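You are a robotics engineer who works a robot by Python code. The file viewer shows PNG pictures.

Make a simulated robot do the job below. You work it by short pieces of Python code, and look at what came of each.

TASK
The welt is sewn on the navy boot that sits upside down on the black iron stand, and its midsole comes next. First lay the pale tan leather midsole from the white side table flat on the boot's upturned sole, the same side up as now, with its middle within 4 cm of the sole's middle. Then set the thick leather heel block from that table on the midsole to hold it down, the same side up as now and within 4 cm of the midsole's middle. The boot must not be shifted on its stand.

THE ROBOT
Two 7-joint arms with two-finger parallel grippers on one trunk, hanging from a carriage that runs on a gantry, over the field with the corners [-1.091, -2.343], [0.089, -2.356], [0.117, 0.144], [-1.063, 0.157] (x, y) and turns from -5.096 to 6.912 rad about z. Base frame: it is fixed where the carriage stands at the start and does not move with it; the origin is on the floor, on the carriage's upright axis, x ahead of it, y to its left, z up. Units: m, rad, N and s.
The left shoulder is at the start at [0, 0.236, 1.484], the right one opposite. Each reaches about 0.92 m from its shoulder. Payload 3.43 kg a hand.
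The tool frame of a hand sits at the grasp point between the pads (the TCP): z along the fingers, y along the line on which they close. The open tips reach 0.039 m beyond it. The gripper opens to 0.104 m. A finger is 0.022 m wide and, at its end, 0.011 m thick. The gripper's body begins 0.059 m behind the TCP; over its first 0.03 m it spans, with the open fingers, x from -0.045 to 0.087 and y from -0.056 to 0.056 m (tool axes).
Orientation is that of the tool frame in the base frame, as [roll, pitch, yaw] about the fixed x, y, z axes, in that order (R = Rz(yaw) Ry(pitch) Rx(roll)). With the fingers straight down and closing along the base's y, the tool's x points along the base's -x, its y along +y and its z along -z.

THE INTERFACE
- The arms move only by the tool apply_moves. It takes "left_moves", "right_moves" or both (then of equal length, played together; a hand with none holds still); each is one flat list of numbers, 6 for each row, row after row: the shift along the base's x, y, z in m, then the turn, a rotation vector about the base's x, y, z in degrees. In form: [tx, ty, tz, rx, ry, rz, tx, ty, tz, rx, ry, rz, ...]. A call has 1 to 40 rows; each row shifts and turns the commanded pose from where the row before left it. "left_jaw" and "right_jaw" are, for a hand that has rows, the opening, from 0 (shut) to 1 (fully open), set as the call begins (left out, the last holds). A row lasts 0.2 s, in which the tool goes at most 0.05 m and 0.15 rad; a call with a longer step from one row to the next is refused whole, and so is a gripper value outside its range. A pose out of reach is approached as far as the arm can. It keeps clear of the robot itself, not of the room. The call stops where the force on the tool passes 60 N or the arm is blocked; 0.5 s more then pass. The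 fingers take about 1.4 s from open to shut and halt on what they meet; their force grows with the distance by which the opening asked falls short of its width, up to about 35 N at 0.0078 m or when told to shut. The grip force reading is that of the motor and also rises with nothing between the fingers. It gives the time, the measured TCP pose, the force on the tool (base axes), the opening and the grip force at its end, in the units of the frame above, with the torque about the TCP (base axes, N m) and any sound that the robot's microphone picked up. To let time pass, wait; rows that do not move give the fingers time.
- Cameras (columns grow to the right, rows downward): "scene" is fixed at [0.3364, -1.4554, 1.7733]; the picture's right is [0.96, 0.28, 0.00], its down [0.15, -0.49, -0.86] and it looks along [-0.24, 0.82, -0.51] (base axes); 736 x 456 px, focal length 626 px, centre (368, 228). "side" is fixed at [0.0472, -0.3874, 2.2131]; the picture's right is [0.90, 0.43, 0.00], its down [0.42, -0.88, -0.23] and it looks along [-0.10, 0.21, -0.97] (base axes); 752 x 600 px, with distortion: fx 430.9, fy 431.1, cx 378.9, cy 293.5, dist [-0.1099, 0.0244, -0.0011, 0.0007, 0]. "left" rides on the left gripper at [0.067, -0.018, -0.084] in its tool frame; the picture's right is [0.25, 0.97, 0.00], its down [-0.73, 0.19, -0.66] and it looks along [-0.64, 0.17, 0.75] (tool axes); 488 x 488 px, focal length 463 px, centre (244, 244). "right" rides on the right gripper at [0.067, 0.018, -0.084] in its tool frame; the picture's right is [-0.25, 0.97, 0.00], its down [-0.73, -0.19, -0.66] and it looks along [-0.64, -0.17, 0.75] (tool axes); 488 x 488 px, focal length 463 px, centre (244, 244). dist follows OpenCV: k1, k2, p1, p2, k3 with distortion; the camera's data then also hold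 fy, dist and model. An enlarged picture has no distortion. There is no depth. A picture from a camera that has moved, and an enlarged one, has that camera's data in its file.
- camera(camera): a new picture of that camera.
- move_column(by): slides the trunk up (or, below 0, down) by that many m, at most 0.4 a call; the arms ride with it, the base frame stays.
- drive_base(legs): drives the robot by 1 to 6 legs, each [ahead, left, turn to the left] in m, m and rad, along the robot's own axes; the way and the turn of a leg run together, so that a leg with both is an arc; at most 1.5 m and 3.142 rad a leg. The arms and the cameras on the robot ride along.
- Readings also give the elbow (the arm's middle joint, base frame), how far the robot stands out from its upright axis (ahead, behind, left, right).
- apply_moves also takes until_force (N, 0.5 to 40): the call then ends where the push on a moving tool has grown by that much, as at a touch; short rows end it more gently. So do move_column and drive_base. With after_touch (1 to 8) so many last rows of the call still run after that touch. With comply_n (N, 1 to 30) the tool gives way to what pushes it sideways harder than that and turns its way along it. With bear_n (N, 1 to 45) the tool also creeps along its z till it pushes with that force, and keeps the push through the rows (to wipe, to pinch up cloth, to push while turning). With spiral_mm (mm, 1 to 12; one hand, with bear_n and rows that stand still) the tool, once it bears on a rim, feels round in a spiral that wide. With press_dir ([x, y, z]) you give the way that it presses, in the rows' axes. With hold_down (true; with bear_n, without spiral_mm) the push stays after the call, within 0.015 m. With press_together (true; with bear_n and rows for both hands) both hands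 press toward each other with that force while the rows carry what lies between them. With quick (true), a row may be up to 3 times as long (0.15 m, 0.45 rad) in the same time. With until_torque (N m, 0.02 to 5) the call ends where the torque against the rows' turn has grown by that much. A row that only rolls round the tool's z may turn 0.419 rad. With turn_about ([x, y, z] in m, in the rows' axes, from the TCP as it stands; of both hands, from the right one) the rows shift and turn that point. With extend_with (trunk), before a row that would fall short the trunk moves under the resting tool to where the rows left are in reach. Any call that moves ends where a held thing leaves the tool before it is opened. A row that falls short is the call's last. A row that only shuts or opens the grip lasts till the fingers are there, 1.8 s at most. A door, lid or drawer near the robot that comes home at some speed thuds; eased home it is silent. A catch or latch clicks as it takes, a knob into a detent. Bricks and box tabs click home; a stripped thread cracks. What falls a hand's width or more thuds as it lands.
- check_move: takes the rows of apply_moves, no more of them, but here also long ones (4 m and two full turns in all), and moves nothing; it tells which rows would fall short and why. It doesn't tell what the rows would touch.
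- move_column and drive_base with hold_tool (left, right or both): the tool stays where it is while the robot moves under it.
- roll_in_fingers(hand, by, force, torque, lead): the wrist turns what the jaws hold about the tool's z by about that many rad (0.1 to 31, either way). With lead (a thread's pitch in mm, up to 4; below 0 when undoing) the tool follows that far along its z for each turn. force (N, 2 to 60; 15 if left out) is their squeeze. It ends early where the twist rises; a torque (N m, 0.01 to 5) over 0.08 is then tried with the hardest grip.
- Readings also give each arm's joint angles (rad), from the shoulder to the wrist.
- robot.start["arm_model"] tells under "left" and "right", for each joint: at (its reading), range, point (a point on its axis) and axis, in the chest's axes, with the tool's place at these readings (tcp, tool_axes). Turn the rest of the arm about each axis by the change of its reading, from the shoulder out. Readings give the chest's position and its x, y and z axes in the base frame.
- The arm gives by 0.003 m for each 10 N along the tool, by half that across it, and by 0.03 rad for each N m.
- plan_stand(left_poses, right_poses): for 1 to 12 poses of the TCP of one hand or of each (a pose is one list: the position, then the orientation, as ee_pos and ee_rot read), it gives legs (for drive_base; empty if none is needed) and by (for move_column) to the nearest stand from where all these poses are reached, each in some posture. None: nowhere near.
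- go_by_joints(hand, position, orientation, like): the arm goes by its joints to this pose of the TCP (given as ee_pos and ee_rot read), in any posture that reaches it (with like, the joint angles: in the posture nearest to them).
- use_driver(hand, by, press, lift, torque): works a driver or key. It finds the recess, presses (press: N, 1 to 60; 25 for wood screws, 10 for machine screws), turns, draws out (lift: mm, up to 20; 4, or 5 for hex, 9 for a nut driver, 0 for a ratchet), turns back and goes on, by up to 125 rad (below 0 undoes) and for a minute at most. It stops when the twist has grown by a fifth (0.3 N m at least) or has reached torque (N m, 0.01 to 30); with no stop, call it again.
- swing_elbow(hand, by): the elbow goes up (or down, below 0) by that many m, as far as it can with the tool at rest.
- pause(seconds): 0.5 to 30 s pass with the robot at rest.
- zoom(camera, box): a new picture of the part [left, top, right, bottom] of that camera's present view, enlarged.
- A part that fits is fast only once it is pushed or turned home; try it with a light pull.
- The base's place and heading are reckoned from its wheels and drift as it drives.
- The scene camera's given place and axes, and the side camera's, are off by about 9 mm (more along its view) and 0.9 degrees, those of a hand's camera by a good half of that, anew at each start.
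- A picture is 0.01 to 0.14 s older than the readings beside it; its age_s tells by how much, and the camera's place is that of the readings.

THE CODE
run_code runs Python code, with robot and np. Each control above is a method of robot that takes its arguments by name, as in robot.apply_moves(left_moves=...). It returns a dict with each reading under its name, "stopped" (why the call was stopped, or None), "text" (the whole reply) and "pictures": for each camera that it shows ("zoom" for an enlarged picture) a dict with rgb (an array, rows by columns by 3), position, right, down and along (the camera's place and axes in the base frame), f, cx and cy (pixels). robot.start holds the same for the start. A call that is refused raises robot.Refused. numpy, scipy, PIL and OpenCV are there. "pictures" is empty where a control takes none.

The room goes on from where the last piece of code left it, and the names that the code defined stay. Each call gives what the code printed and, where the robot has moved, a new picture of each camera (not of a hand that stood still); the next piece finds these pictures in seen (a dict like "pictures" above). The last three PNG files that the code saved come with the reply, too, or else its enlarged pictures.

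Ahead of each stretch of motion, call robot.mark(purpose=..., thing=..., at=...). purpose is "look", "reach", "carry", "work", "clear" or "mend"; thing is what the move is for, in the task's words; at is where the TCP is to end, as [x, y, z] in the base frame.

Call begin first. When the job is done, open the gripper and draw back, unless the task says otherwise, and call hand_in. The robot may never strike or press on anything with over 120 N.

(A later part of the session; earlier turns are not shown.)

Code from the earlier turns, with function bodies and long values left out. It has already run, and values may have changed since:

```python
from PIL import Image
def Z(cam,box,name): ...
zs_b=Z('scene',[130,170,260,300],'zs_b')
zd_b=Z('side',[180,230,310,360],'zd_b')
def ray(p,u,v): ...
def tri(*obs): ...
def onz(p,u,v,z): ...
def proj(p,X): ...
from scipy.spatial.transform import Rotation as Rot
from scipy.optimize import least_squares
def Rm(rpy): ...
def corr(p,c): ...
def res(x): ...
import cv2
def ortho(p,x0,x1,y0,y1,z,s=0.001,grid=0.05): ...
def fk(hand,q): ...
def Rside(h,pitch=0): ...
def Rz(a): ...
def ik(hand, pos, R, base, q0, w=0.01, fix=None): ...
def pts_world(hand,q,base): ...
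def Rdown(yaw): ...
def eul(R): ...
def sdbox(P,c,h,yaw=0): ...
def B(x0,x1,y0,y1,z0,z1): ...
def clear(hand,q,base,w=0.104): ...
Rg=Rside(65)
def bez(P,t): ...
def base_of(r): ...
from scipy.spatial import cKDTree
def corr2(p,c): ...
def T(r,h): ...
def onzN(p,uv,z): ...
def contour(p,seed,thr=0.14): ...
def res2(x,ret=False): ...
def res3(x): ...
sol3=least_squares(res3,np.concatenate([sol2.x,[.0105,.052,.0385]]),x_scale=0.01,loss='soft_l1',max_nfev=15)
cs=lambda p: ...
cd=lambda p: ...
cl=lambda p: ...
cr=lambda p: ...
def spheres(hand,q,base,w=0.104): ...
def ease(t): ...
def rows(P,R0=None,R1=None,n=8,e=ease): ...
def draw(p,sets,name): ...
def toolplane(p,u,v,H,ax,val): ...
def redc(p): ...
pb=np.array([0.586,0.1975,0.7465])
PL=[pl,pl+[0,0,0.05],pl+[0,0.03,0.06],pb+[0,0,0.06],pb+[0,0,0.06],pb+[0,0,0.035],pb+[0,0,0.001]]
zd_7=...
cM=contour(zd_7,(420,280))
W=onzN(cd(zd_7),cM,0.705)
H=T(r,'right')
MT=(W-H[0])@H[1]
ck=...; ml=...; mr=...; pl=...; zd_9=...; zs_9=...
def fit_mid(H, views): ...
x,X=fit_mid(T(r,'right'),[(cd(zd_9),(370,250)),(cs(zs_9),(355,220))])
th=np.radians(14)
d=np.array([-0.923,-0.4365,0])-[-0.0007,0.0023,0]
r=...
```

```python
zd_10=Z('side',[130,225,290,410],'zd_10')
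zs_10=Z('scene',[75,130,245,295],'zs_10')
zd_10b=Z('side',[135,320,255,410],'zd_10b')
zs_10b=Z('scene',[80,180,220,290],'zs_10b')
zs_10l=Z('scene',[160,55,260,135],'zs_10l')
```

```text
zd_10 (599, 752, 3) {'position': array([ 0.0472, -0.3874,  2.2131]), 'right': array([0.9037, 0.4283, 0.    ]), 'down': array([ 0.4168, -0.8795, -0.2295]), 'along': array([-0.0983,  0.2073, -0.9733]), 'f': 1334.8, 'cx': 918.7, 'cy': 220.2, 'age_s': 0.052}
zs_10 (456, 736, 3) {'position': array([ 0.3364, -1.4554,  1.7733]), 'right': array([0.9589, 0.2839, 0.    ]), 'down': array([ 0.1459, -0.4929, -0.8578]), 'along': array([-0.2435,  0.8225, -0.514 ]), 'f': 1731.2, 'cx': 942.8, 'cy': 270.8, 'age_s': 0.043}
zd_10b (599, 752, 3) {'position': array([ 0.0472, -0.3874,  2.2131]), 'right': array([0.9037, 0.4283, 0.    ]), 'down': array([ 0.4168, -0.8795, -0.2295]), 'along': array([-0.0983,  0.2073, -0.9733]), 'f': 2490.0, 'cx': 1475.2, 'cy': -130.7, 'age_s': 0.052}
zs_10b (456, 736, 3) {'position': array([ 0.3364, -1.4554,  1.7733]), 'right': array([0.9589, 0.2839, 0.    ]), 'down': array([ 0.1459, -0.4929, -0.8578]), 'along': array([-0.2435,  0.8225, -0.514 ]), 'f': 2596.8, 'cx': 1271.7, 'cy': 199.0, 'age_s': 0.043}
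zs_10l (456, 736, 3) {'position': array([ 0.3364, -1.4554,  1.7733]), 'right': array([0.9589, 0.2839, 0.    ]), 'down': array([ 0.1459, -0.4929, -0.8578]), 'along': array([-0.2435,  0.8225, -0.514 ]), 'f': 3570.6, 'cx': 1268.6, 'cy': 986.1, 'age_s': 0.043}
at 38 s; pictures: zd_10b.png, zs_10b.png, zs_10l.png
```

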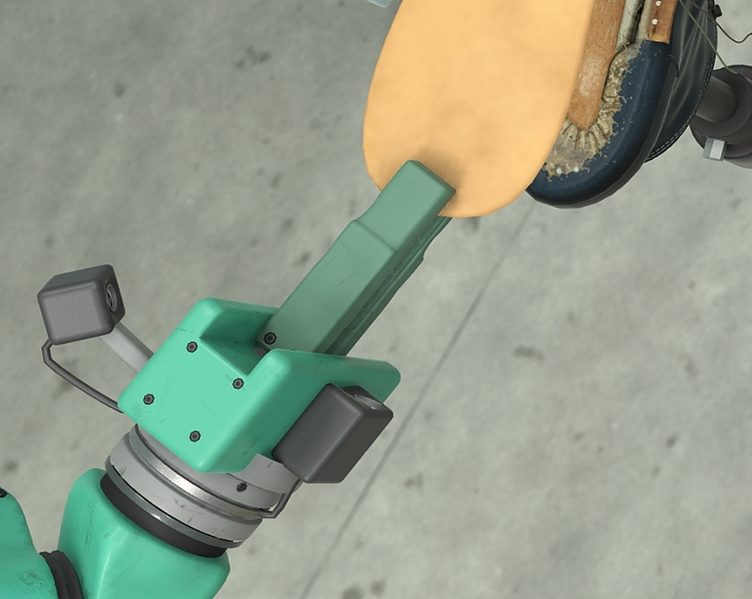

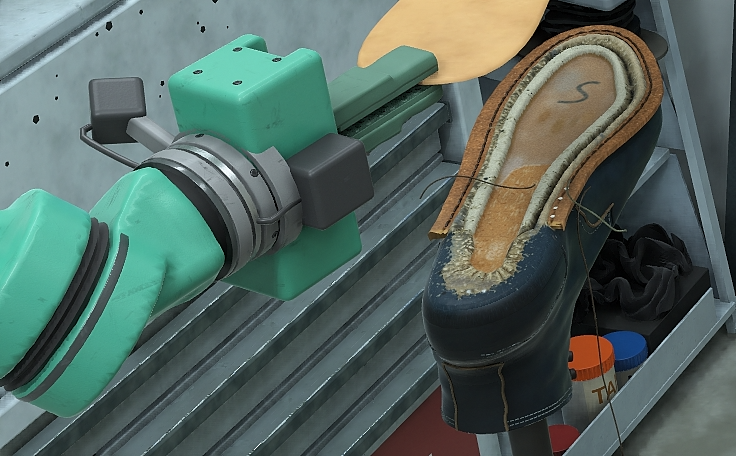

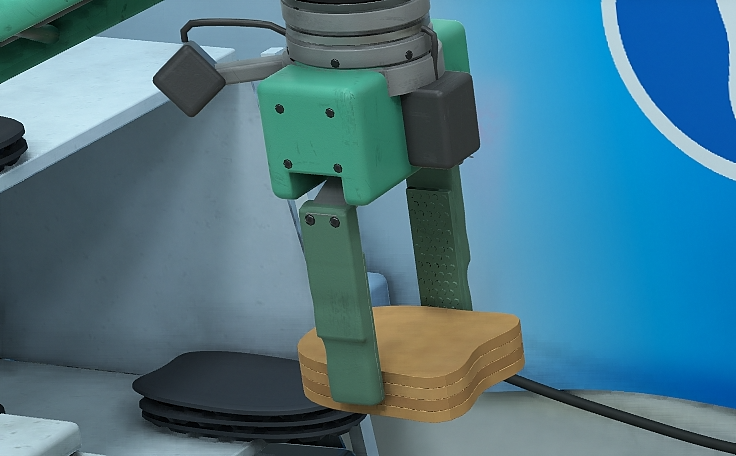

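```python
SC=sol3.x[24:-4].reshape(-1,3)[15:21]
H=T(r,'right');HL=T(r,'left')
D=[]
for X,a,b_ in zip(SC[2:],[(148,399),(194,436),(192,347),(238,383)],[(198,72),(237,82),(237,50),(277,60)]):
    P,e=tri((cd(zd_10b),*a),(cs(zs_10b),*b_));D.append(P-(H[0]+H[1]@(X*[1,-1,1])));print(P,e,D[-1])
dR=np.mean(D,0)
for X,a in zip(SC[2:],[(279,108),(330,113),(287,164),(338,168)]):
    print(proj(cs(zs_10l),HL[0]+HL[1]@X)-a,proj(cs(zs_10l),HL[0]+dR+HL[1]@X)-a)
x,X=fit_mid((H[0]+dR,H[1]),[(cd(zd_10),tuple(proj(cd(zd_10),H[0]+H[1]@MT.mean(0)).astype(int))),(cs(zs_10),tuple(proj(cs(zs_10),H[0]+H[1]@MT.mean(0)).astype(int)))]);print(np.degrees(x[:3]),x[3:],X.min(0),X.max(0))
MT2=(X-H[0]-dR)@H[1]
draw(cd(zd_10),[(X[::4],(255,0,255),1)],'a1');draw(cs(zs_10),[(X[::4],(255,0,255),1)],'a2')
print('nails',tri((cd(zd_10b),579,170),(cs(zs_10b),477,292)))
Rt=Rside(79.3);pt=np.array([-0.4075,-0.488,1.022])
Ft=np.array([[.011,0,.022],[-.011,0,.022],[-.011,0,-.02],[.011,0,-.02]])
def plan_img(pt,Rt):
    out=[]
    for p in (cs(zs_b),cd(zd_b)):
        im=ortho(p,-0.56,-0.32,-0.52,-0.10,1.0185,0.0005,0.02)
        px=lambda X:np.stack([(X[:,0]+0.56)/0.0005,(-0.10-X[:,1])/0.0005],1).round().astype(np.int32)
        for u,v in px(pt+MT2@Rt.T): cv2.circle(im,(int(u),int(v)),1,(255,0,255),-1)
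        cv2.polylines(im,[px(pt+Ft@Rt.T)],True,(0,255,0),1);out.append(im)
    Image.fromarray(np.hstack(out)).save('o2.png')
plan_img(pt,Rt)
```

```text
[-0.4215 -0.5839  1.2223] [0.0005 0.0005] [-0.0029 -0.0014  0.0022]
[-0.3978 -0.5879  1.2226] [0.0004 0.0004] [-0.0029 -0.0014  0.0025]
[-0.4174 -0.5598  1.222 ] [0.0003 0.0003] [-0.003  -0.0016  0.0018]
[-0.3936 -0.5635  1.222 ] [0.0005 0.0005] [-0.003  -0.0013  0.0018]
[9.2151 3.4334] [ 0.7293 -0.8546]
[8.4512 2.6404] [-0.0147 -1.6586]
[9.3269 2.7401] [ 0.9177 -1.4594]
[8.2636 3.1318] [-0.1259 -1.078 ]
[ 0.8533 -0.001  -0.0054] [-0.0005  0.0002  0.0011] [-0.4983 -0.4792  1.1625] [-0.3519 -0.1784  1.1673]
nails (array([-0.3946, -0.4447,  1.0187]), array([0.002, 0.002]))
at 38 s; pictures: a1.png, a2.png, o2.png
```

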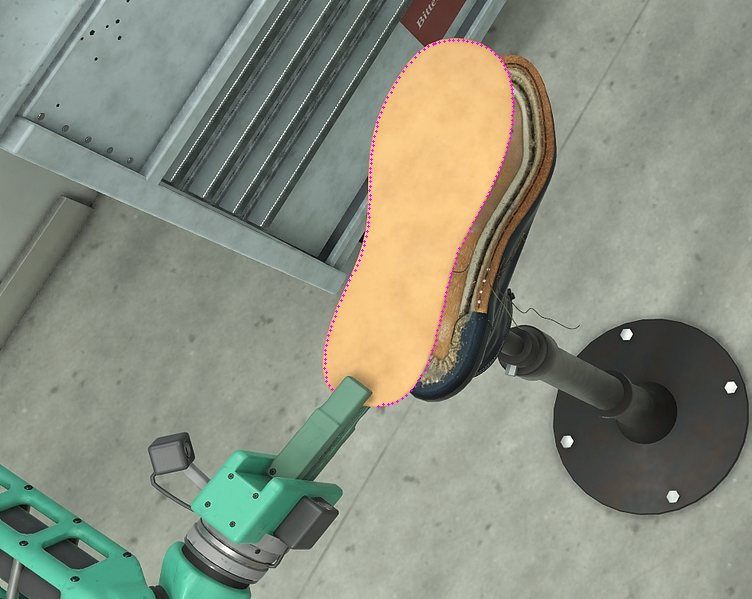

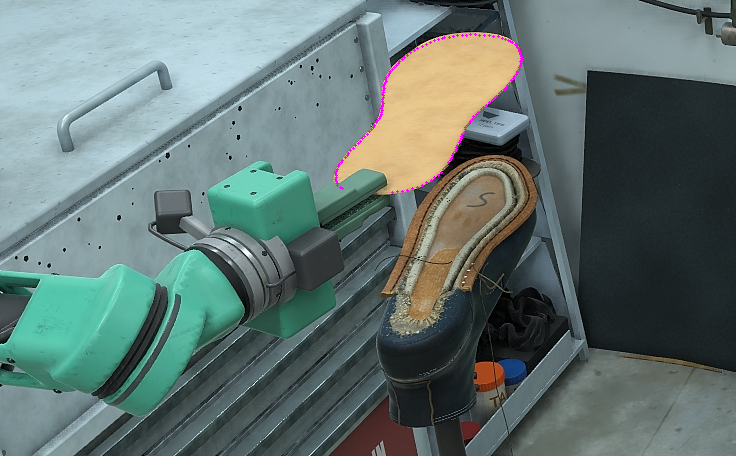

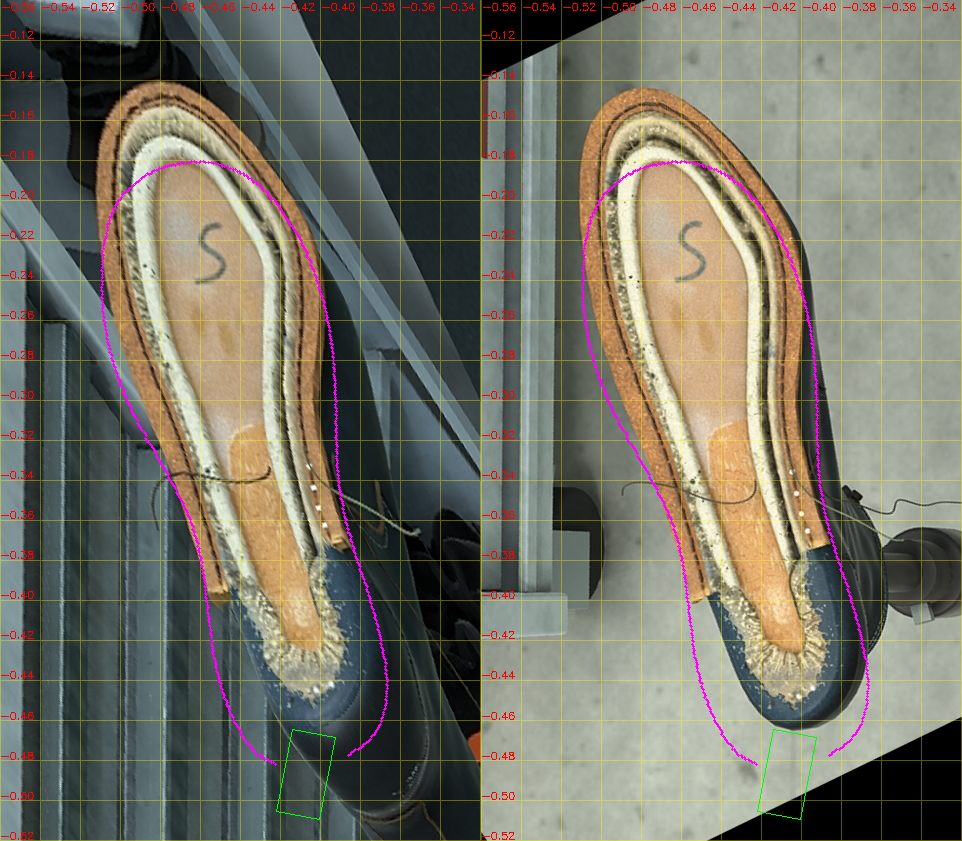

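```python
pr,Rr=T(r,'right')
Rt=Rot.from_rotvec(np.radians(0.5)*np.array([0.966,0.259,0])).as_matrix()@Rr
tg=np.array([-0.4015,-0.485,1.043])
mr=rows([pr,tg+[0,0,0.05],tg],Rr,Rt,n=8)
ck=robot.check_move(right_moves=mr+[0,0,-0.03,0,0,0]);print(ck['text'])
if 'fall short' not in ck['text']:
    robot.mark(purpose='carry',thing='pale tan leather midsole',at=[-0.4015,-0.485,1.02])
    r=robot.apply_moves(right_moves=mr);print(r['text']);r11=r
    zd_11=Z('side',[135,320,255,410],'zd_11')
    zs_11=Z('scene',[95,195,235,305],'zs_11')
    zr_11=Z('right',[0,0,300,300],'zr_11')
```

```text
every row is in reach
t: 40.3
left_ee_pos: [-0.4769, -0.053, 1.2089]
left_ee_rot: [3.14, -0.001, -3.126]
left_wrist_force: [0.0, -0.1, -1.7]
left_moment: [0.05, -0.02, 0.01]
left_grip_width: 0.083
left_finger_force: 35.3
left_joint angles: [0.052, -0.023, 1.251, 0.773, 2.014, 2.672, 1.716]
left_elbow: [-0.8178, -0.1644, 1.3023]
right_ee_pos: [-0.4037, -0.4859, 1.0426]
right_ee_rot: [1.569, -0.002, 2.97]
right_wrist_force: [-0.1, 1.0, -0.4]
right_moment: [-0.19, -0.02, 0.0]
right_grip_width: 0.0054
right_finger_force: 33.4
right_joint angles: [0.328, 0.094, -0.124, 1.395, 2.143, -1.77, 0.344]
right_elbow: [-0.8019, -0.6725, 1.1567]
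right joints allow a turn about the tool's z of: [2.618, -3.316]
trunk travel left (down, up): [-0.494, 0.146]
robot x, y, heading: [-0.9073, -0.4426, 0.261]
stands out: [0.578, 0.094, 0.324, 0.43]
chest position: [-0.9095, -0.4425, 1.4802]
chest axes: [[0.9657, 0.2598, -0.0001], [-0.2598, 0.9657, 0.0], [0.0001, 0.0, 1.0]]
zd_11 (599, 752, 3) {'position': array([ 0.0472, -0.3874,  2.2131]), 'right': array([0.9037, 0.4283, 0.    ]), 'down': array([ 0.4168, -0.8795, -0.2295]), 'along': array([-0.0983,  0.2073, -0.9733]), 'f': 2490.0, 'cx': 1475.2, 'cy': -130.7, 'age_s': 0.036}
zs_11 (456, 736, 3) {'position': array([ 0.3364, -1.4554,  1.7733]), 'right': array([0.9589, 0.2839, 0.    ]), 'down': array([ 0.1459, -0.4929, -0.8578]), 'along': array([-0.2435,  0.8225, -0.514 ]), 'f': 2596.8, 'cx': 1209.5, 'cy': 136.8, 'age_s': 0.027}
zr_11 (488, 488, 3) {'position': array([-0.4842, -0.5554,  1.0609]), 'right': array([ 0.2516, -0.046 ,  0.9667]), 'down': array([ 0.608 , -0.7698, -0.1948]), 'along': array([ 0.753 ,  0.6367, -0.1657]), 'f': 753.8, 'cx': 396.9, 'cy': 396.9, 'age_s': 0.022}
at 40 s; pictures: scene, right, side, zd_11.png, zs_11.png, zr_11.png
```

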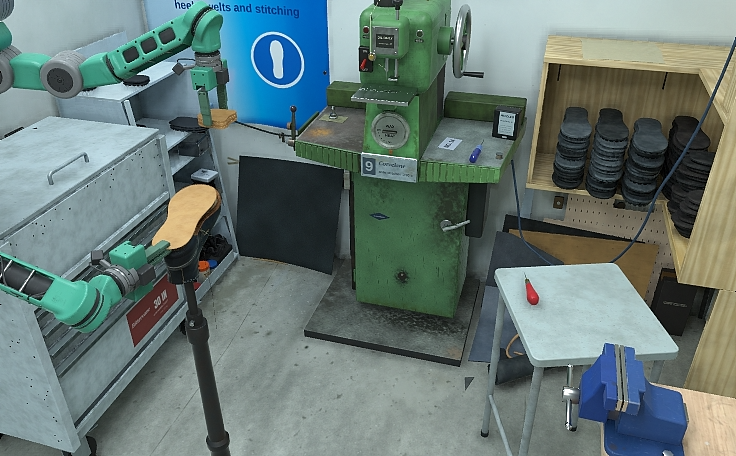

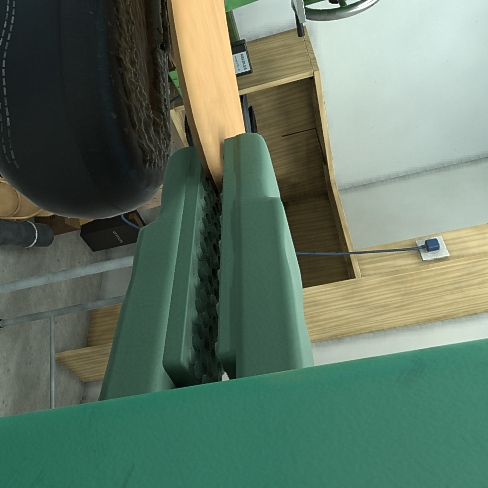

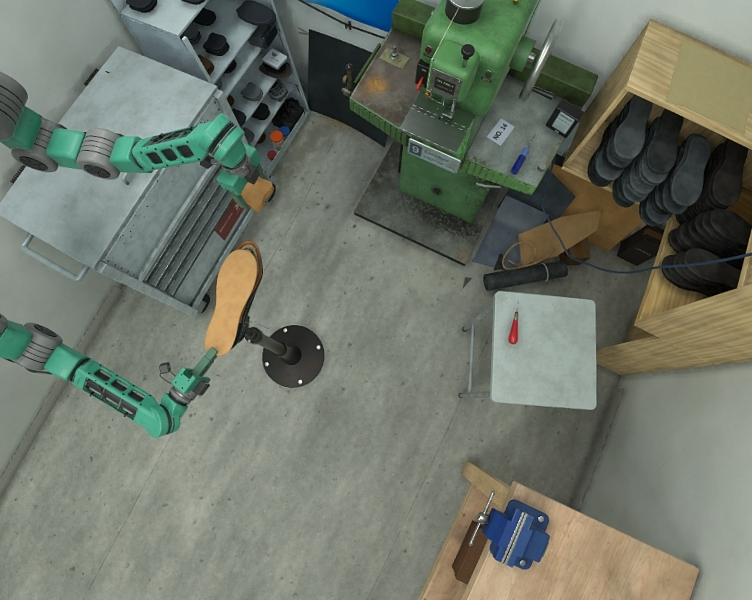

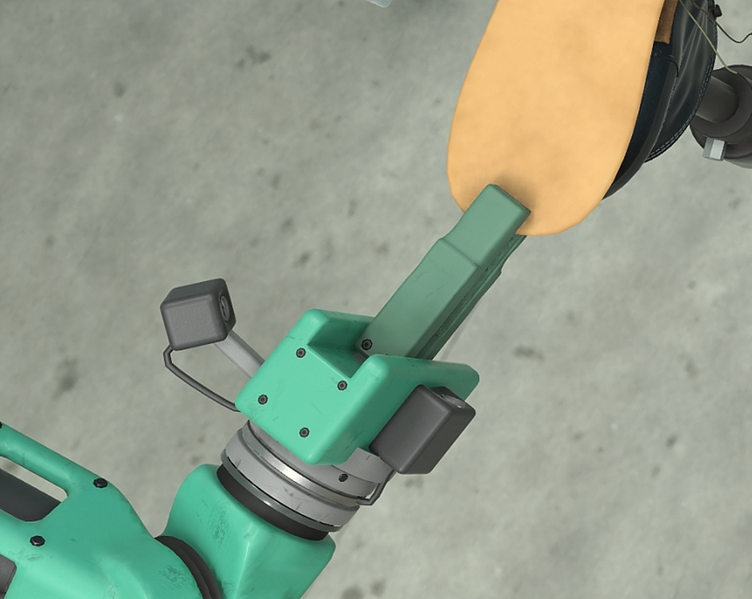

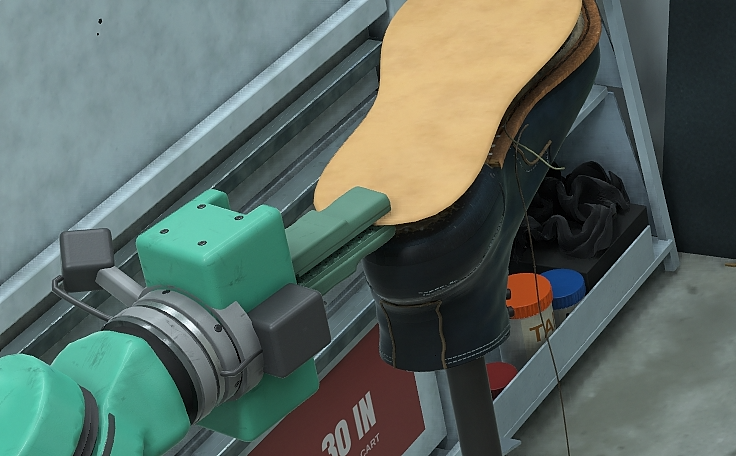

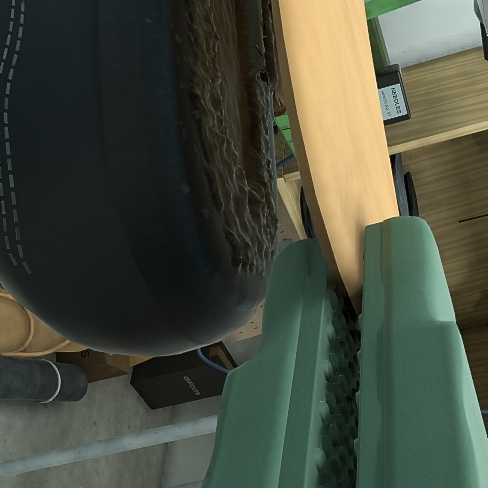

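```python
H=T(r,'right');D=[]
for X,a,b_ in zip(SC[2:],[(262,399),(304,432),(300,353),(342,385)],[(166,232),(202,243),(202,207),(239,218)]):
    P,e=tri((cd(zd_11),*a),(cs(zs_11),*b_));D.append(P-(H[0]+H[1]@(X*[1,-1,1])))
dR=np.mean(D,0);print(dR)
def shift(p,d): q=dict(p);q['position']=p['position']+d;return q
c=np.array([-0.410,-0.432])
def tang(p,u,v):
    o,d=ray(p,u,v);t=((c-o[:2])@d[:2])/(d[:2]@d[:2]);X=o+t*d;return X,np.linalg.norm(X[:2]-c)
pc=shift(cr(zr_11),dR)
for uv in((60,335),(100,350),(150,356),(190,350),(225,338),(250,320),(265,298),(255,272),(277,220)): print(uv,tang(pc,*uv))
tipF=np.array([[x,y,0.022] for x in np.linspace(-.011,.011,8) for y in (-0.003,-0.013)])
Xf=H[0]+dR+tipF@H[1].T+[0,0,-0.022];print(Xf[[0,1,-2,-1]],np.linalg.norm(Xf[:,:2]-c,axis=1).min())
draw(pc,[(Xf,(255,0,0),2),(np.array([[-0.3946,-0.4447,1.0187],[-0.4023,-0.4262,1.0185]]),(0,255,0),2)],'a1')
draw(cd(zd_b),[(Xf,(255,0,0),1)],'a2')
plan_img(H[0]+dR,H[1])
```

```text
[-0.0016 -0.0014  0.0018]
(60, 335) (array([-0.3919, -0.4467,  0.9758]), np.float64(0.023325184980041193))
(100, 350) (array([-0.3886, -0.4507,  0.9842]), np.float64(0.02839826610636443))
(150, 356) (array([-0.3864, -0.4536,  0.9951]), np.float64(0.032050227501033555))
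(190, 350) (array([-0.3859, -0.4542,  1.0041]), np.float64(0.03273671185741421))
(225, 338) (array([-0.3864, -0.4536,  1.0122]), np.float64(0.03197548870940241))
(250, 320) (array([-0.3879, -0.4516,  1.0182]), np.float64(0.029565278272061103))
(265, 298) (array([-0.3902, -0.4487,  1.0223]), np.float64(0.025925816813617036))
(255, 272) (array([-0.394 , -0.4445,  1.0214]), np.float64(0.02034480053230797))
(277, 220) (array([-0.4006, -0.4385,  1.0286]), np.float64(0.01141536821719284))
[[-0.3907 -0.4675  1.0194]
 [-0.3907 -0.4674  1.0094]
 [-0.4124 -0.4637  1.0195]
 [-0.4124 -0.4637  1.0095]] 0.031777606572945184
at 40 s; pictures: a1.png, a2.png, o2.png
```

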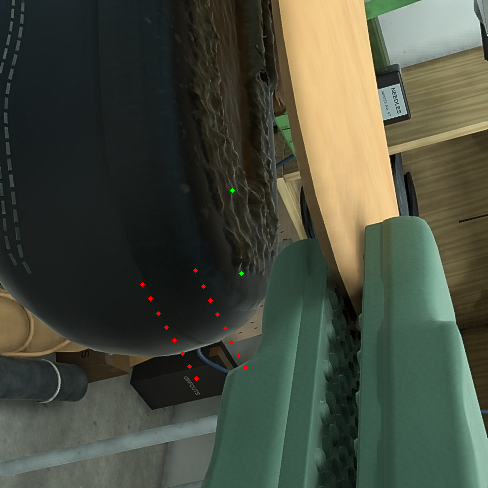

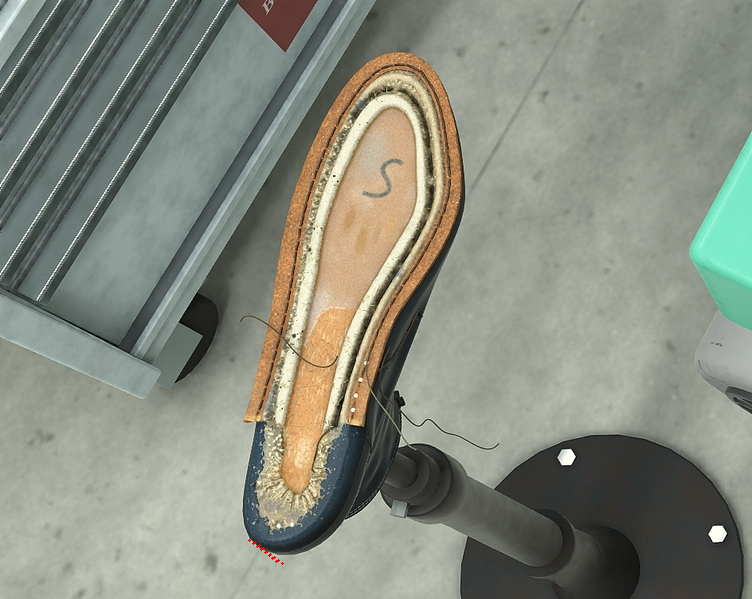

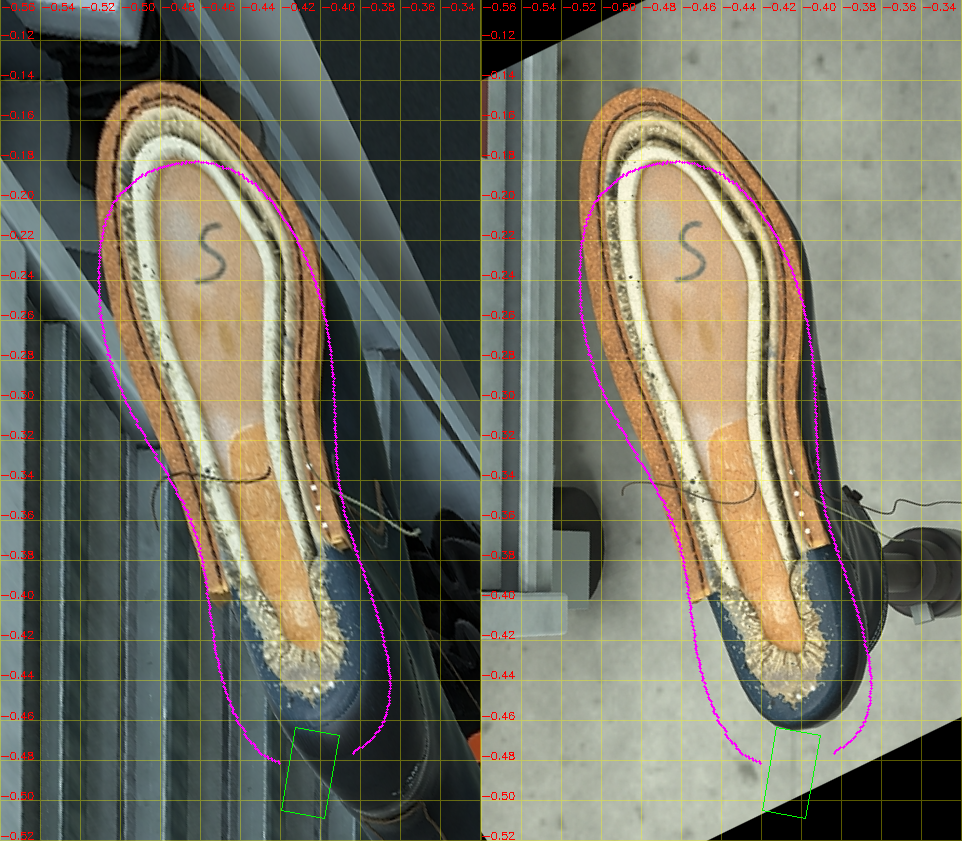

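```python
mr=[0,-0.0005,-0.003,0,0,0]*2+[0,0,-0.0015,0,0,0]*14
r=robot.apply_moves(right_moves=mr,until_force=2.0);print(r['text']);r12=r
zs_12=Z('scene',[130,170,260,300],'zs_12')
zr_12=Z('right',[50,0,350,300],'zr_12')
```

```text
t: 43.6
left_ee_pos: [-0.4768, -0.053, 1.209]
left_ee_rot: [3.14, -0.001, -3.126]
left_wrist_force: [0.1, -0.9, -0.8]
left_moment: [-0.01, 0.05, 0.03]
left_grip_width: 0.083
left_finger_force: 34.7
left_joint angles: [0.052, -0.023, 1.251, 0.773, 2.014, 2.672, 1.716]
left_elbow: [-0.8178, -0.1644, 1.3023]
right_ee_pos: [-0.4041, -0.4852, 1.0233]
right_ee_rot: [1.559, -0.006, 2.97]
right_wrist_force: [-0.5, 1.0, 0.2]
right_moment: [-0.01, 0.0, 0.01]
right_grip_width: 0.0047
right_finger_force: 33.1
right_joint angles: [0.33, 0.133, -0.145, 1.309, 2.162, -1.778, 0.281]
right_elbow: [-0.7891, -0.672, 1.1564]
right joints allow a turn about the tool's z of: [2.618, -3.142]
trunk travel left (down, up): [-0.494, 0.146]
robot x, y, heading: [-0.9073, -0.4426, 0.261]
stands out: [0.579, 0.094, 0.324, 0.432]
chest position: [-0.9095, -0.4425, 1.4802]
chest axes: [[0.9657, 0.2598, 0.0], [-0.2598, 0.9657, -0.0001], [0.0, 0.0001, 1.0]]
stopped in row 14 (right hand): the force on the tool changed by as much as was asked; the commanded pose now lies on the row's line, as far along as the tool got
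zs_12 (456, 736, 3) {'position': array([ 0.3364, -1.4554,  1.7733]), 'right': array([0.9589, 0.2839, 0.    ]), 'down': array([ 0.1459, -0.4929, -0.8578]), 'along': array([-0.2435,  0.8225, -0.514 ]), 'f': 2197.3, 'cx': 974.8, 'cy': 203.4, 'age_s': 0.02}
zr_12 (488, 488, 3) {'position': array([-0.4834, -0.5576,  1.0379]), 'right': array([ 0.2519, -0.0565,  0.9661]), 'down': array([ 0.6066, -0.7686, -0.2031]), 'along': array([ 0.7541,  0.6372, -0.1593]), 'f': 753.8, 'cx': 315.6, 'cy': 396.9, 'age_s': 0.015}
at 44 s; pictures: scene, right, side, zs_12.png, zr_12.png
```

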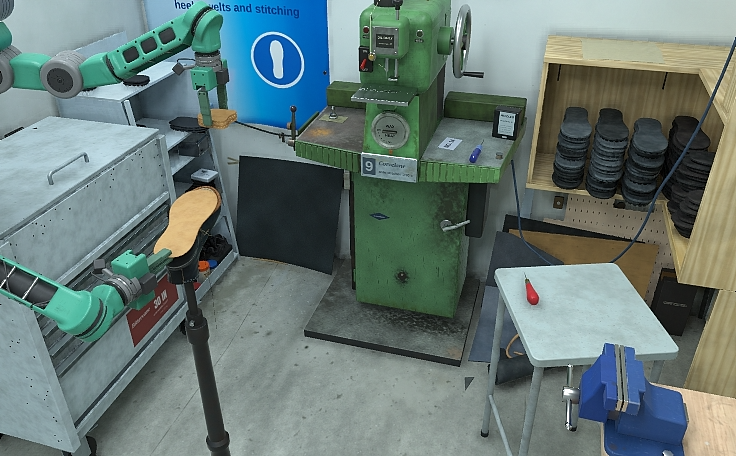

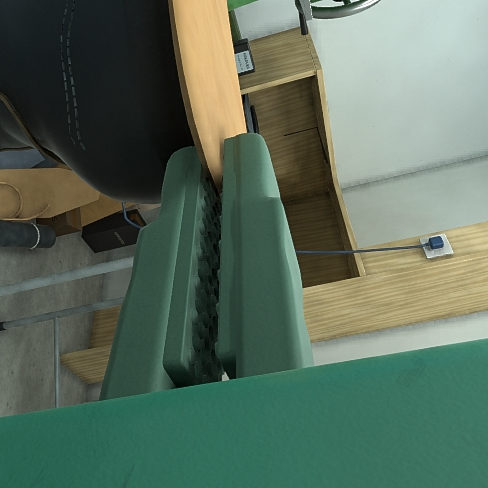

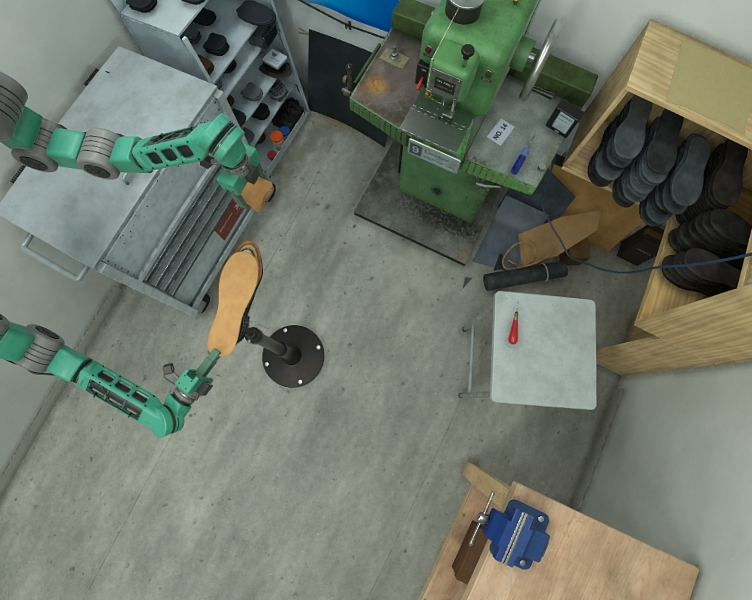

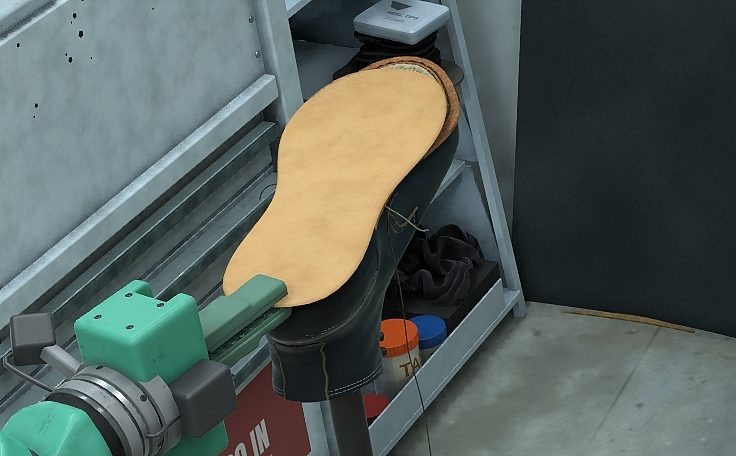

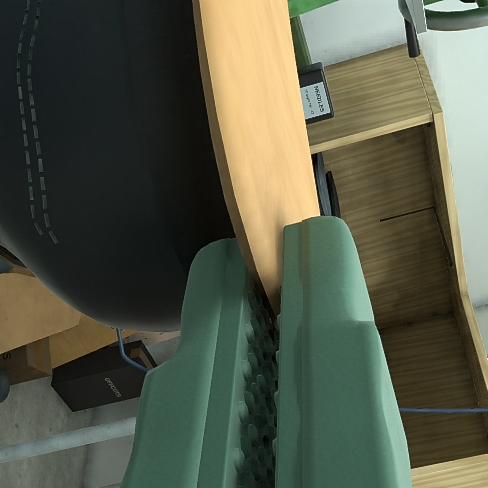

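```python
zd_12=Z('side',[180,230,310,360],'zd_12')
def outline_stats(P):
    P=P[:,:2].astype(np.float32)*1000
    m=cv2.moments(P);cen=np.array([m['m10'],m['m01']])/m['m00']/1000
    a=np.radians(104.5);u=np.array([np.cos(a),np.sin(a)]);w=np.array([-u[1],u[0]])
    s=P@u/1000;t=P@w/1000
    return cen,u*(s.max()+s.min())/2+w*(t.max()+t.min())/2,s.max()-s.min()
bo=np.array([(402,52),(425,60),(443,85),(456,125),(462,170),(461,205),(448,240),(425,277),(400,305),(383,335),(373,375),(364,424),(357,470),(343,510),(318,540),(285,552),(258,545),(245,520),(246,480),(256,425),(245,419),(255,375),(268,320),(277,260),(288,205),(305,160),(330,110),(355,75),(378,57)],float)
BO=onzN(cd(zd_b),bo,1.017);sb=outline_stats(BO);print('boot',sb)
def mid_contour(p,seed):
    im=cv2.GaussianBlur(p['rgb'].astype(np.float32),(0,0),0.8);s=im.sum(2)+1
    ref=s[seed[1],seed[0]]
    m=(((im[...,0]-im[...,2])/s>0.14)&(s>0.8*ref)).astype(np.uint8);m=cv2.morphologyEx(m,cv2.MORPH_OPEN,cv2.getStructuringElement(cv2.MORPH_ELLIPSE,(21,21)))
    n,l=cv2.connectedComponents(m);m=(l==l[seed[1],seed[0]]).astype(np.uint8)
    return max(cv2.findContours(m,cv2.RETR_EXTERNAL,cv2.CHAIN_APPROX_NONE)[0],key=len)[:,0]+0.5
Wm=onzN(cd(zd_12),mid_contour(zd_12,(340,280)),1.026);sm=outline_stats(Wm);print('mid',sm)
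for i in (0,1):
    for j in (0,1): print(i,j,np.linalg.norm(sm[i]-sb[j]))
draw(cd(zd_12),[(Wm[::3],(255,0,255),1),(BO,(0,255,0),2)],'a1')
```

```text
zd_12 (599, 752, 3) {'position': array([ 0.0472, -0.3874,  2.2131]), 'right': array([0.9037, 0.4283, 0.    ]), 'down': array([ 0.4168, -0.8795, -0.2295]), 'along': array([-0.0983,  0.2073, -0.9733]), 'f': 1933.5, 'cx': 989.8, 'cy': 291.7, 'age_s': 0.029}
boot (array([-0.4424, -0.2945]), array([-0.4373, -0.3025]), np.float64(0.32985269316467847))
mid (array([-0.4379, -0.3219]), array([-0.4367, -0.331 ]), np.float64(0.30676790642252694))
0 0 0.027852027070243965
0 1 0.01939908271538477
1 0 0.037034886866776896
1 1 0.028510894118155015
at 44 s; pictures: zd_12.png, a1.png
```

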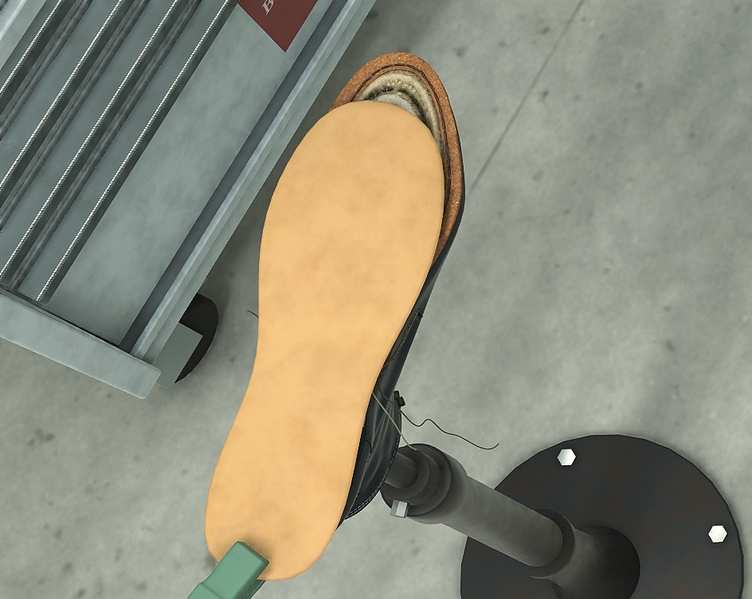

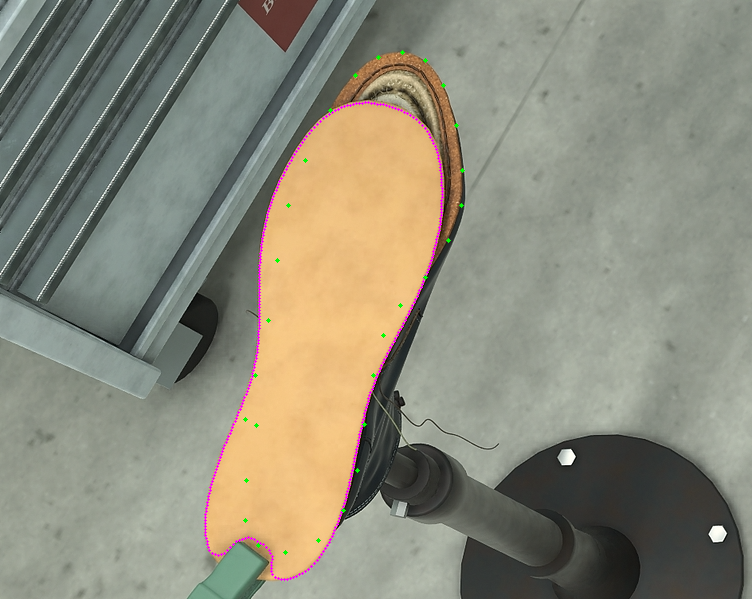

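```python
a=np.radians(104.5);u=np.array([np.cos(a),np.sin(a),0]);wr=np.array([u[1],-u[0],0]);ez=np.array([0,0,1.])
def R6(vs): return [float(x) for v in vs for x in list(v)+[0,0,0]]
p12=T(r,'right')[0]
steps=[0*u,-0.0007*u,-0.0007*u,-0.0006*u,-0.001*u,-0.005*u+0.001*wr,-0.010*u+0.003*wr,-0.009*u+0.003*wr,-0.003*u+0.001*wr+0.004*ez,0.006*ez]
robot.mark(purpose='work',thing='pale tan leather midsole',at=[float(v) for v in p12-0.003*u+0.008*wr+0.01*ez])
r=robot.apply_moves(right_moves=R6(steps),right_jaw=0.125);print(r['text']);r13=r
zd_13=Z('side',[180,230,310,370],'zd_13')
zr_13=Z('right',[50,0,350,300],'zr_13')
```

```text
t: 46.3
left_ee_pos: [-0.4769, -0.053, 1.2089]
left_ee_rot: [3.14, -0.002, -3.126]
left_wrist_force: [-0.5, 0.8, -1.0]
left_moment: [0.0, -0.01, 0.0]
left_grip_width: 0.083
left_finger_force: 35.1
left_joint angles: [0.052, -0.023, 1.251, 0.773, 2.014, 2.674, 1.716]
left_elbow: [-0.8178, -0.1644, 1.3023]
right_ee_pos: [-0.3884, -0.5133, 1.0337]
right_ee_rot: [1.567, 0.0, 2.972]
right_wrist_force: [-0.1, 0.2, 1.2]
right_moment: [0.02, -0.01, 0.01]
right_grip_width: 0.0127
right_finger_force: 0.1
right_joint angles: [0.391, 0.171, -0.129, 1.283, 2.173, -1.854, 0.34]
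right_elbow: [-0.7787, -0.6775, 1.1608]
right joints allow a turn about the tool's z of: [2.618, -3.316]
trunk travel left (down, up): [-0.494, 0.146]
robot x, y, heading: [-0.9073, -0.4426, 0.261]
stands out: [0.578, 0.094, 0.324, 0.461]
chest position: [-0.9095, -0.4425, 1.4802]
chest axes: [[0.9657, 0.2598, -0.0001], [-0.2598, 0.9657, 0.0], [0.0001, 0.0, 1.0]]
zd_13 (599, 752, 3) {'position': array([ 0.0472, -0.3874,  2.2131]), 'right': array([0.9037, 0.4283, 0.    ]), 'down': array([ 0.4168, -0.8795, -0.2295]), 'along': array([-0.0983,  0.2073, -0.9733]), 'f': 1795.1, 'cx': 946.3, 'cy': 270.7, 'age_s': 0.037}
zr_13 (488, 488, 3) {'position': array([-0.4691, -0.5824,  1.0502]), 'right': array([ 0.2487, -0.0467,  0.9675]), 'down': array([ 0.6086, -0.7695, -0.1936]), 'along': array([ 0.7534,  0.6369, -0.163 ]), 'f': 753.8, 'cx': 315.6, 'cy': 396.9, 'age_s': 0.024}
at 46 s; pictures: scene, right, side, zd_13.png, zr_13.png
```

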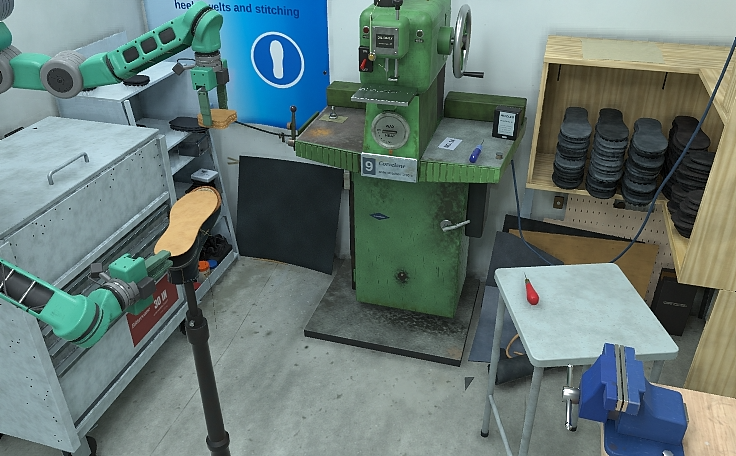

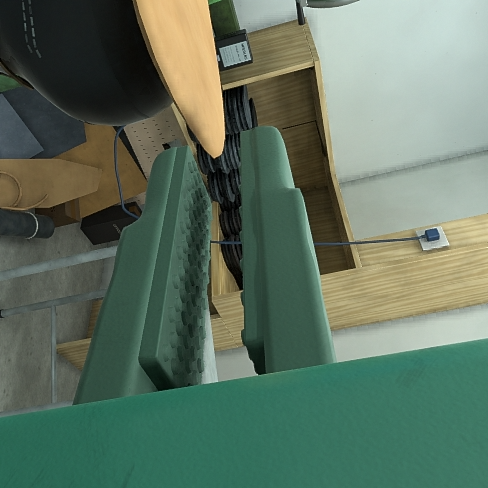

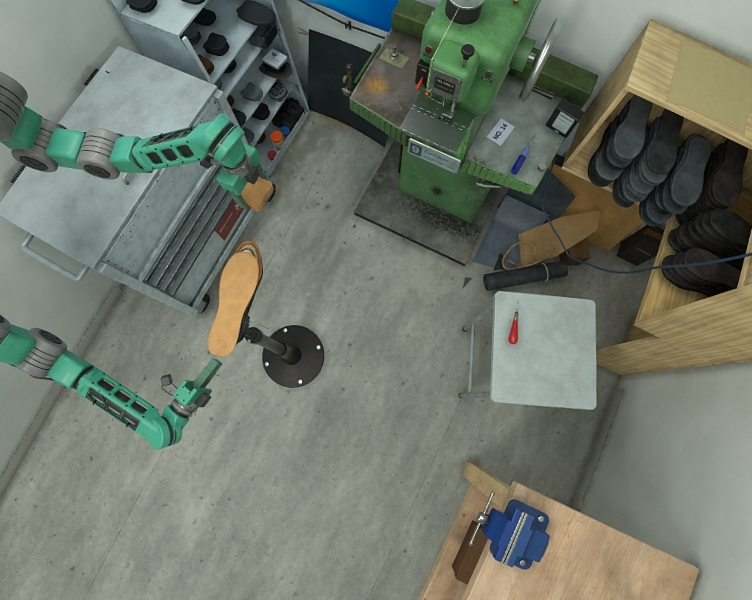

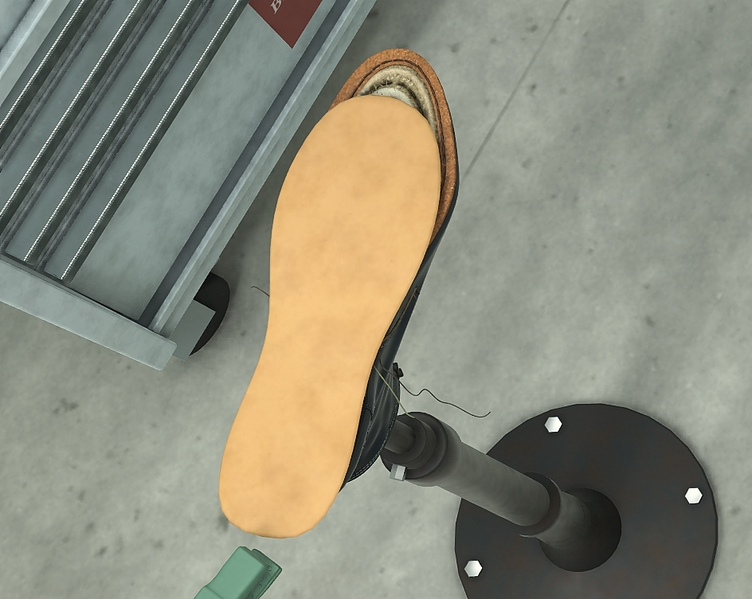

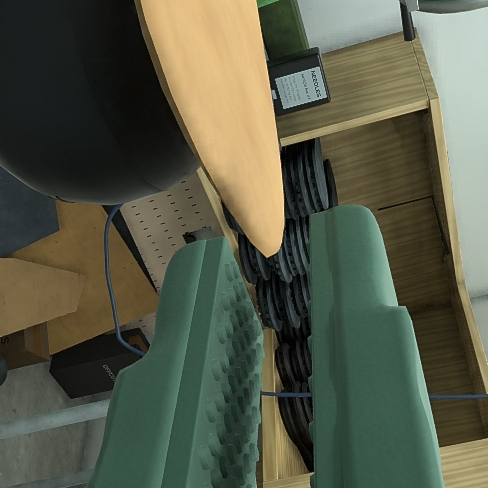

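```python
H=T(r,'right');pc=shift(cr(zr_13),dR)
cm=mid_contour(zd_13,(340,280))
sets=[(onzN(cd(zd_13),cm,z)[::3],col,1) for z,col in((1.023,(0,0,255)),(1.026,(255,0,255)),(1.029,(0,255,0)),(1.032,(0,255,255)))]
Fq=np.array([[.011,y,.0232] for y in(-.0174,-.0064,.0064,.0174)])
draw(pc,sets+[(H[0]+dR+Fq@H[1].T,(255,0,0),3)],'a1');print(H[0]+dR+Fq@H[1].T)
Wm=onzN(cd(zd_13),cm,1.027);print(outline_stats(Wm),Wm[np.argmin(Wm@u)])
```

```text
[[-0.3969 -0.4899  1.0182]
 [-0.3969 -0.4899  1.0292]
 [-0.3969 -0.49    1.042 ]
 [-0.3969 -0.49    1.053 ]]
(array([-0.4357, -0.3254]), array([-0.4347, -0.3321]), np.float64(0.30801741538261856)) [-0.4037 -0.4832  1.027 ]
at 46 s; pictures: a1.png
```

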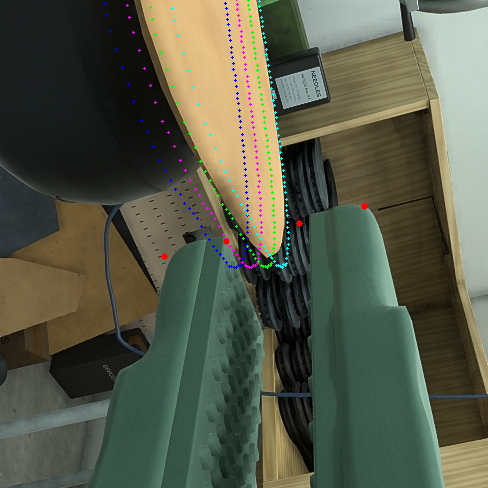

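```python
steps=[0.002*u+0.0025*ez]+[0.003*u]*9
r=robot.apply_moves(right_moves=R6(steps),until_force=4.0);print(r['text']);r14=r
zd_14=Z('side',[180,230,310,360],'zd_14')
zs_14=Z('scene',[130,170,260,300],'zs_14')
Wm=onzN(cd(zd_14),mid_contour(zd_14,(340,280)),1.028);sm=outline_stats(Wm);print('mid',sm)
for i in (0,1):
    for j in (0,1): print(i,j,np.linalg.norm(sm[i]-sb[j]))
```

```text
t: 48.8
left_ee_pos: [-0.4767, -0.0531, 1.209]
left_ee_rot: [3.14, -0.001, -3.126]
left_wrist_force: [0.5, -0.2, -1.9]
left_moment: [0.01, 0.02, -0.03]
left_grip_width: 0.083
left_finger_force: 35.2
left_joint angles: [0.052, -0.023, 1.251, 0.773, 2.014, 2.672, 1.716]
left_elbow: [-0.8178, -0.1644, 1.3023]
right_ee_pos: [-0.3964, -0.4846, 1.0365]
right_ee_rot: [1.566, 0.0, 2.972]
right_wrist_force: [0.5, -0.9, 1.0]
right_moment: [0.02, 0.04, 0.05]
right_grip_width: 0.0127
right_finger_force: 0.0
right_joint angles: [0.326, 0.127, -0.12, 1.33, 2.149, -1.77, 0.314]
right_elbow: [-0.7894, -0.6728, 1.1577]
right joints allow a turn about the tool's z of: [2.618, -3.316]
trunk travel left (down, up): [-0.494, 0.146]
robot x, y, heading: [-0.9073, -0.4426, 0.261]
stands out: [0.579, 0.094, 0.323, 0.433]
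chest position: [-0.9094, -0.4426, 1.4802]
chest axes: [[0.9657, 0.2598, 0.0], [-0.2598, 0.9657, -0.0001], [-0.0001, 0.0001, 1.0]]
zd_14 (599, 752, 3) {'position': array([ 0.0472, -0.3874,  2.2131]), 'right': array([0.9037, 0.4283, 0.    ]), 'down': array([ 0.4168, -0.8795, -0.2295]), 'along': array([-0.0983,  0.2073, -0.9733]), 'f': 1933.5, 'cx': 989.8, 'cy': 291.7, 'age_s': 0.047}
zs_14 (456, 736, 3) {'position': array([ 0.3364, -1.4554,  1.7733]), 'right': array([0.9589, 0.2839, 0.    ]), 'down': array([ 0.1459, -0.4929, -0.8578]), 'along': array([-0.2435,  0.8225, -0.514 ]), 'f': 2197.3, 'cx': 974.8, 'cy': 203.4, 'age_s': 0.038}
mid (array([-0.4411, -0.3057]), array([-0.4405, -0.3123]), np.float64(0.30650641953426516))
0 0 0.01134692686981628
0 1 0.004940999183524142
1 0 0.0179721628650807
1 1 0.010262388887954993
at 49 s; pictures: scene, right, side, zd_14.png, zs_14.png
```

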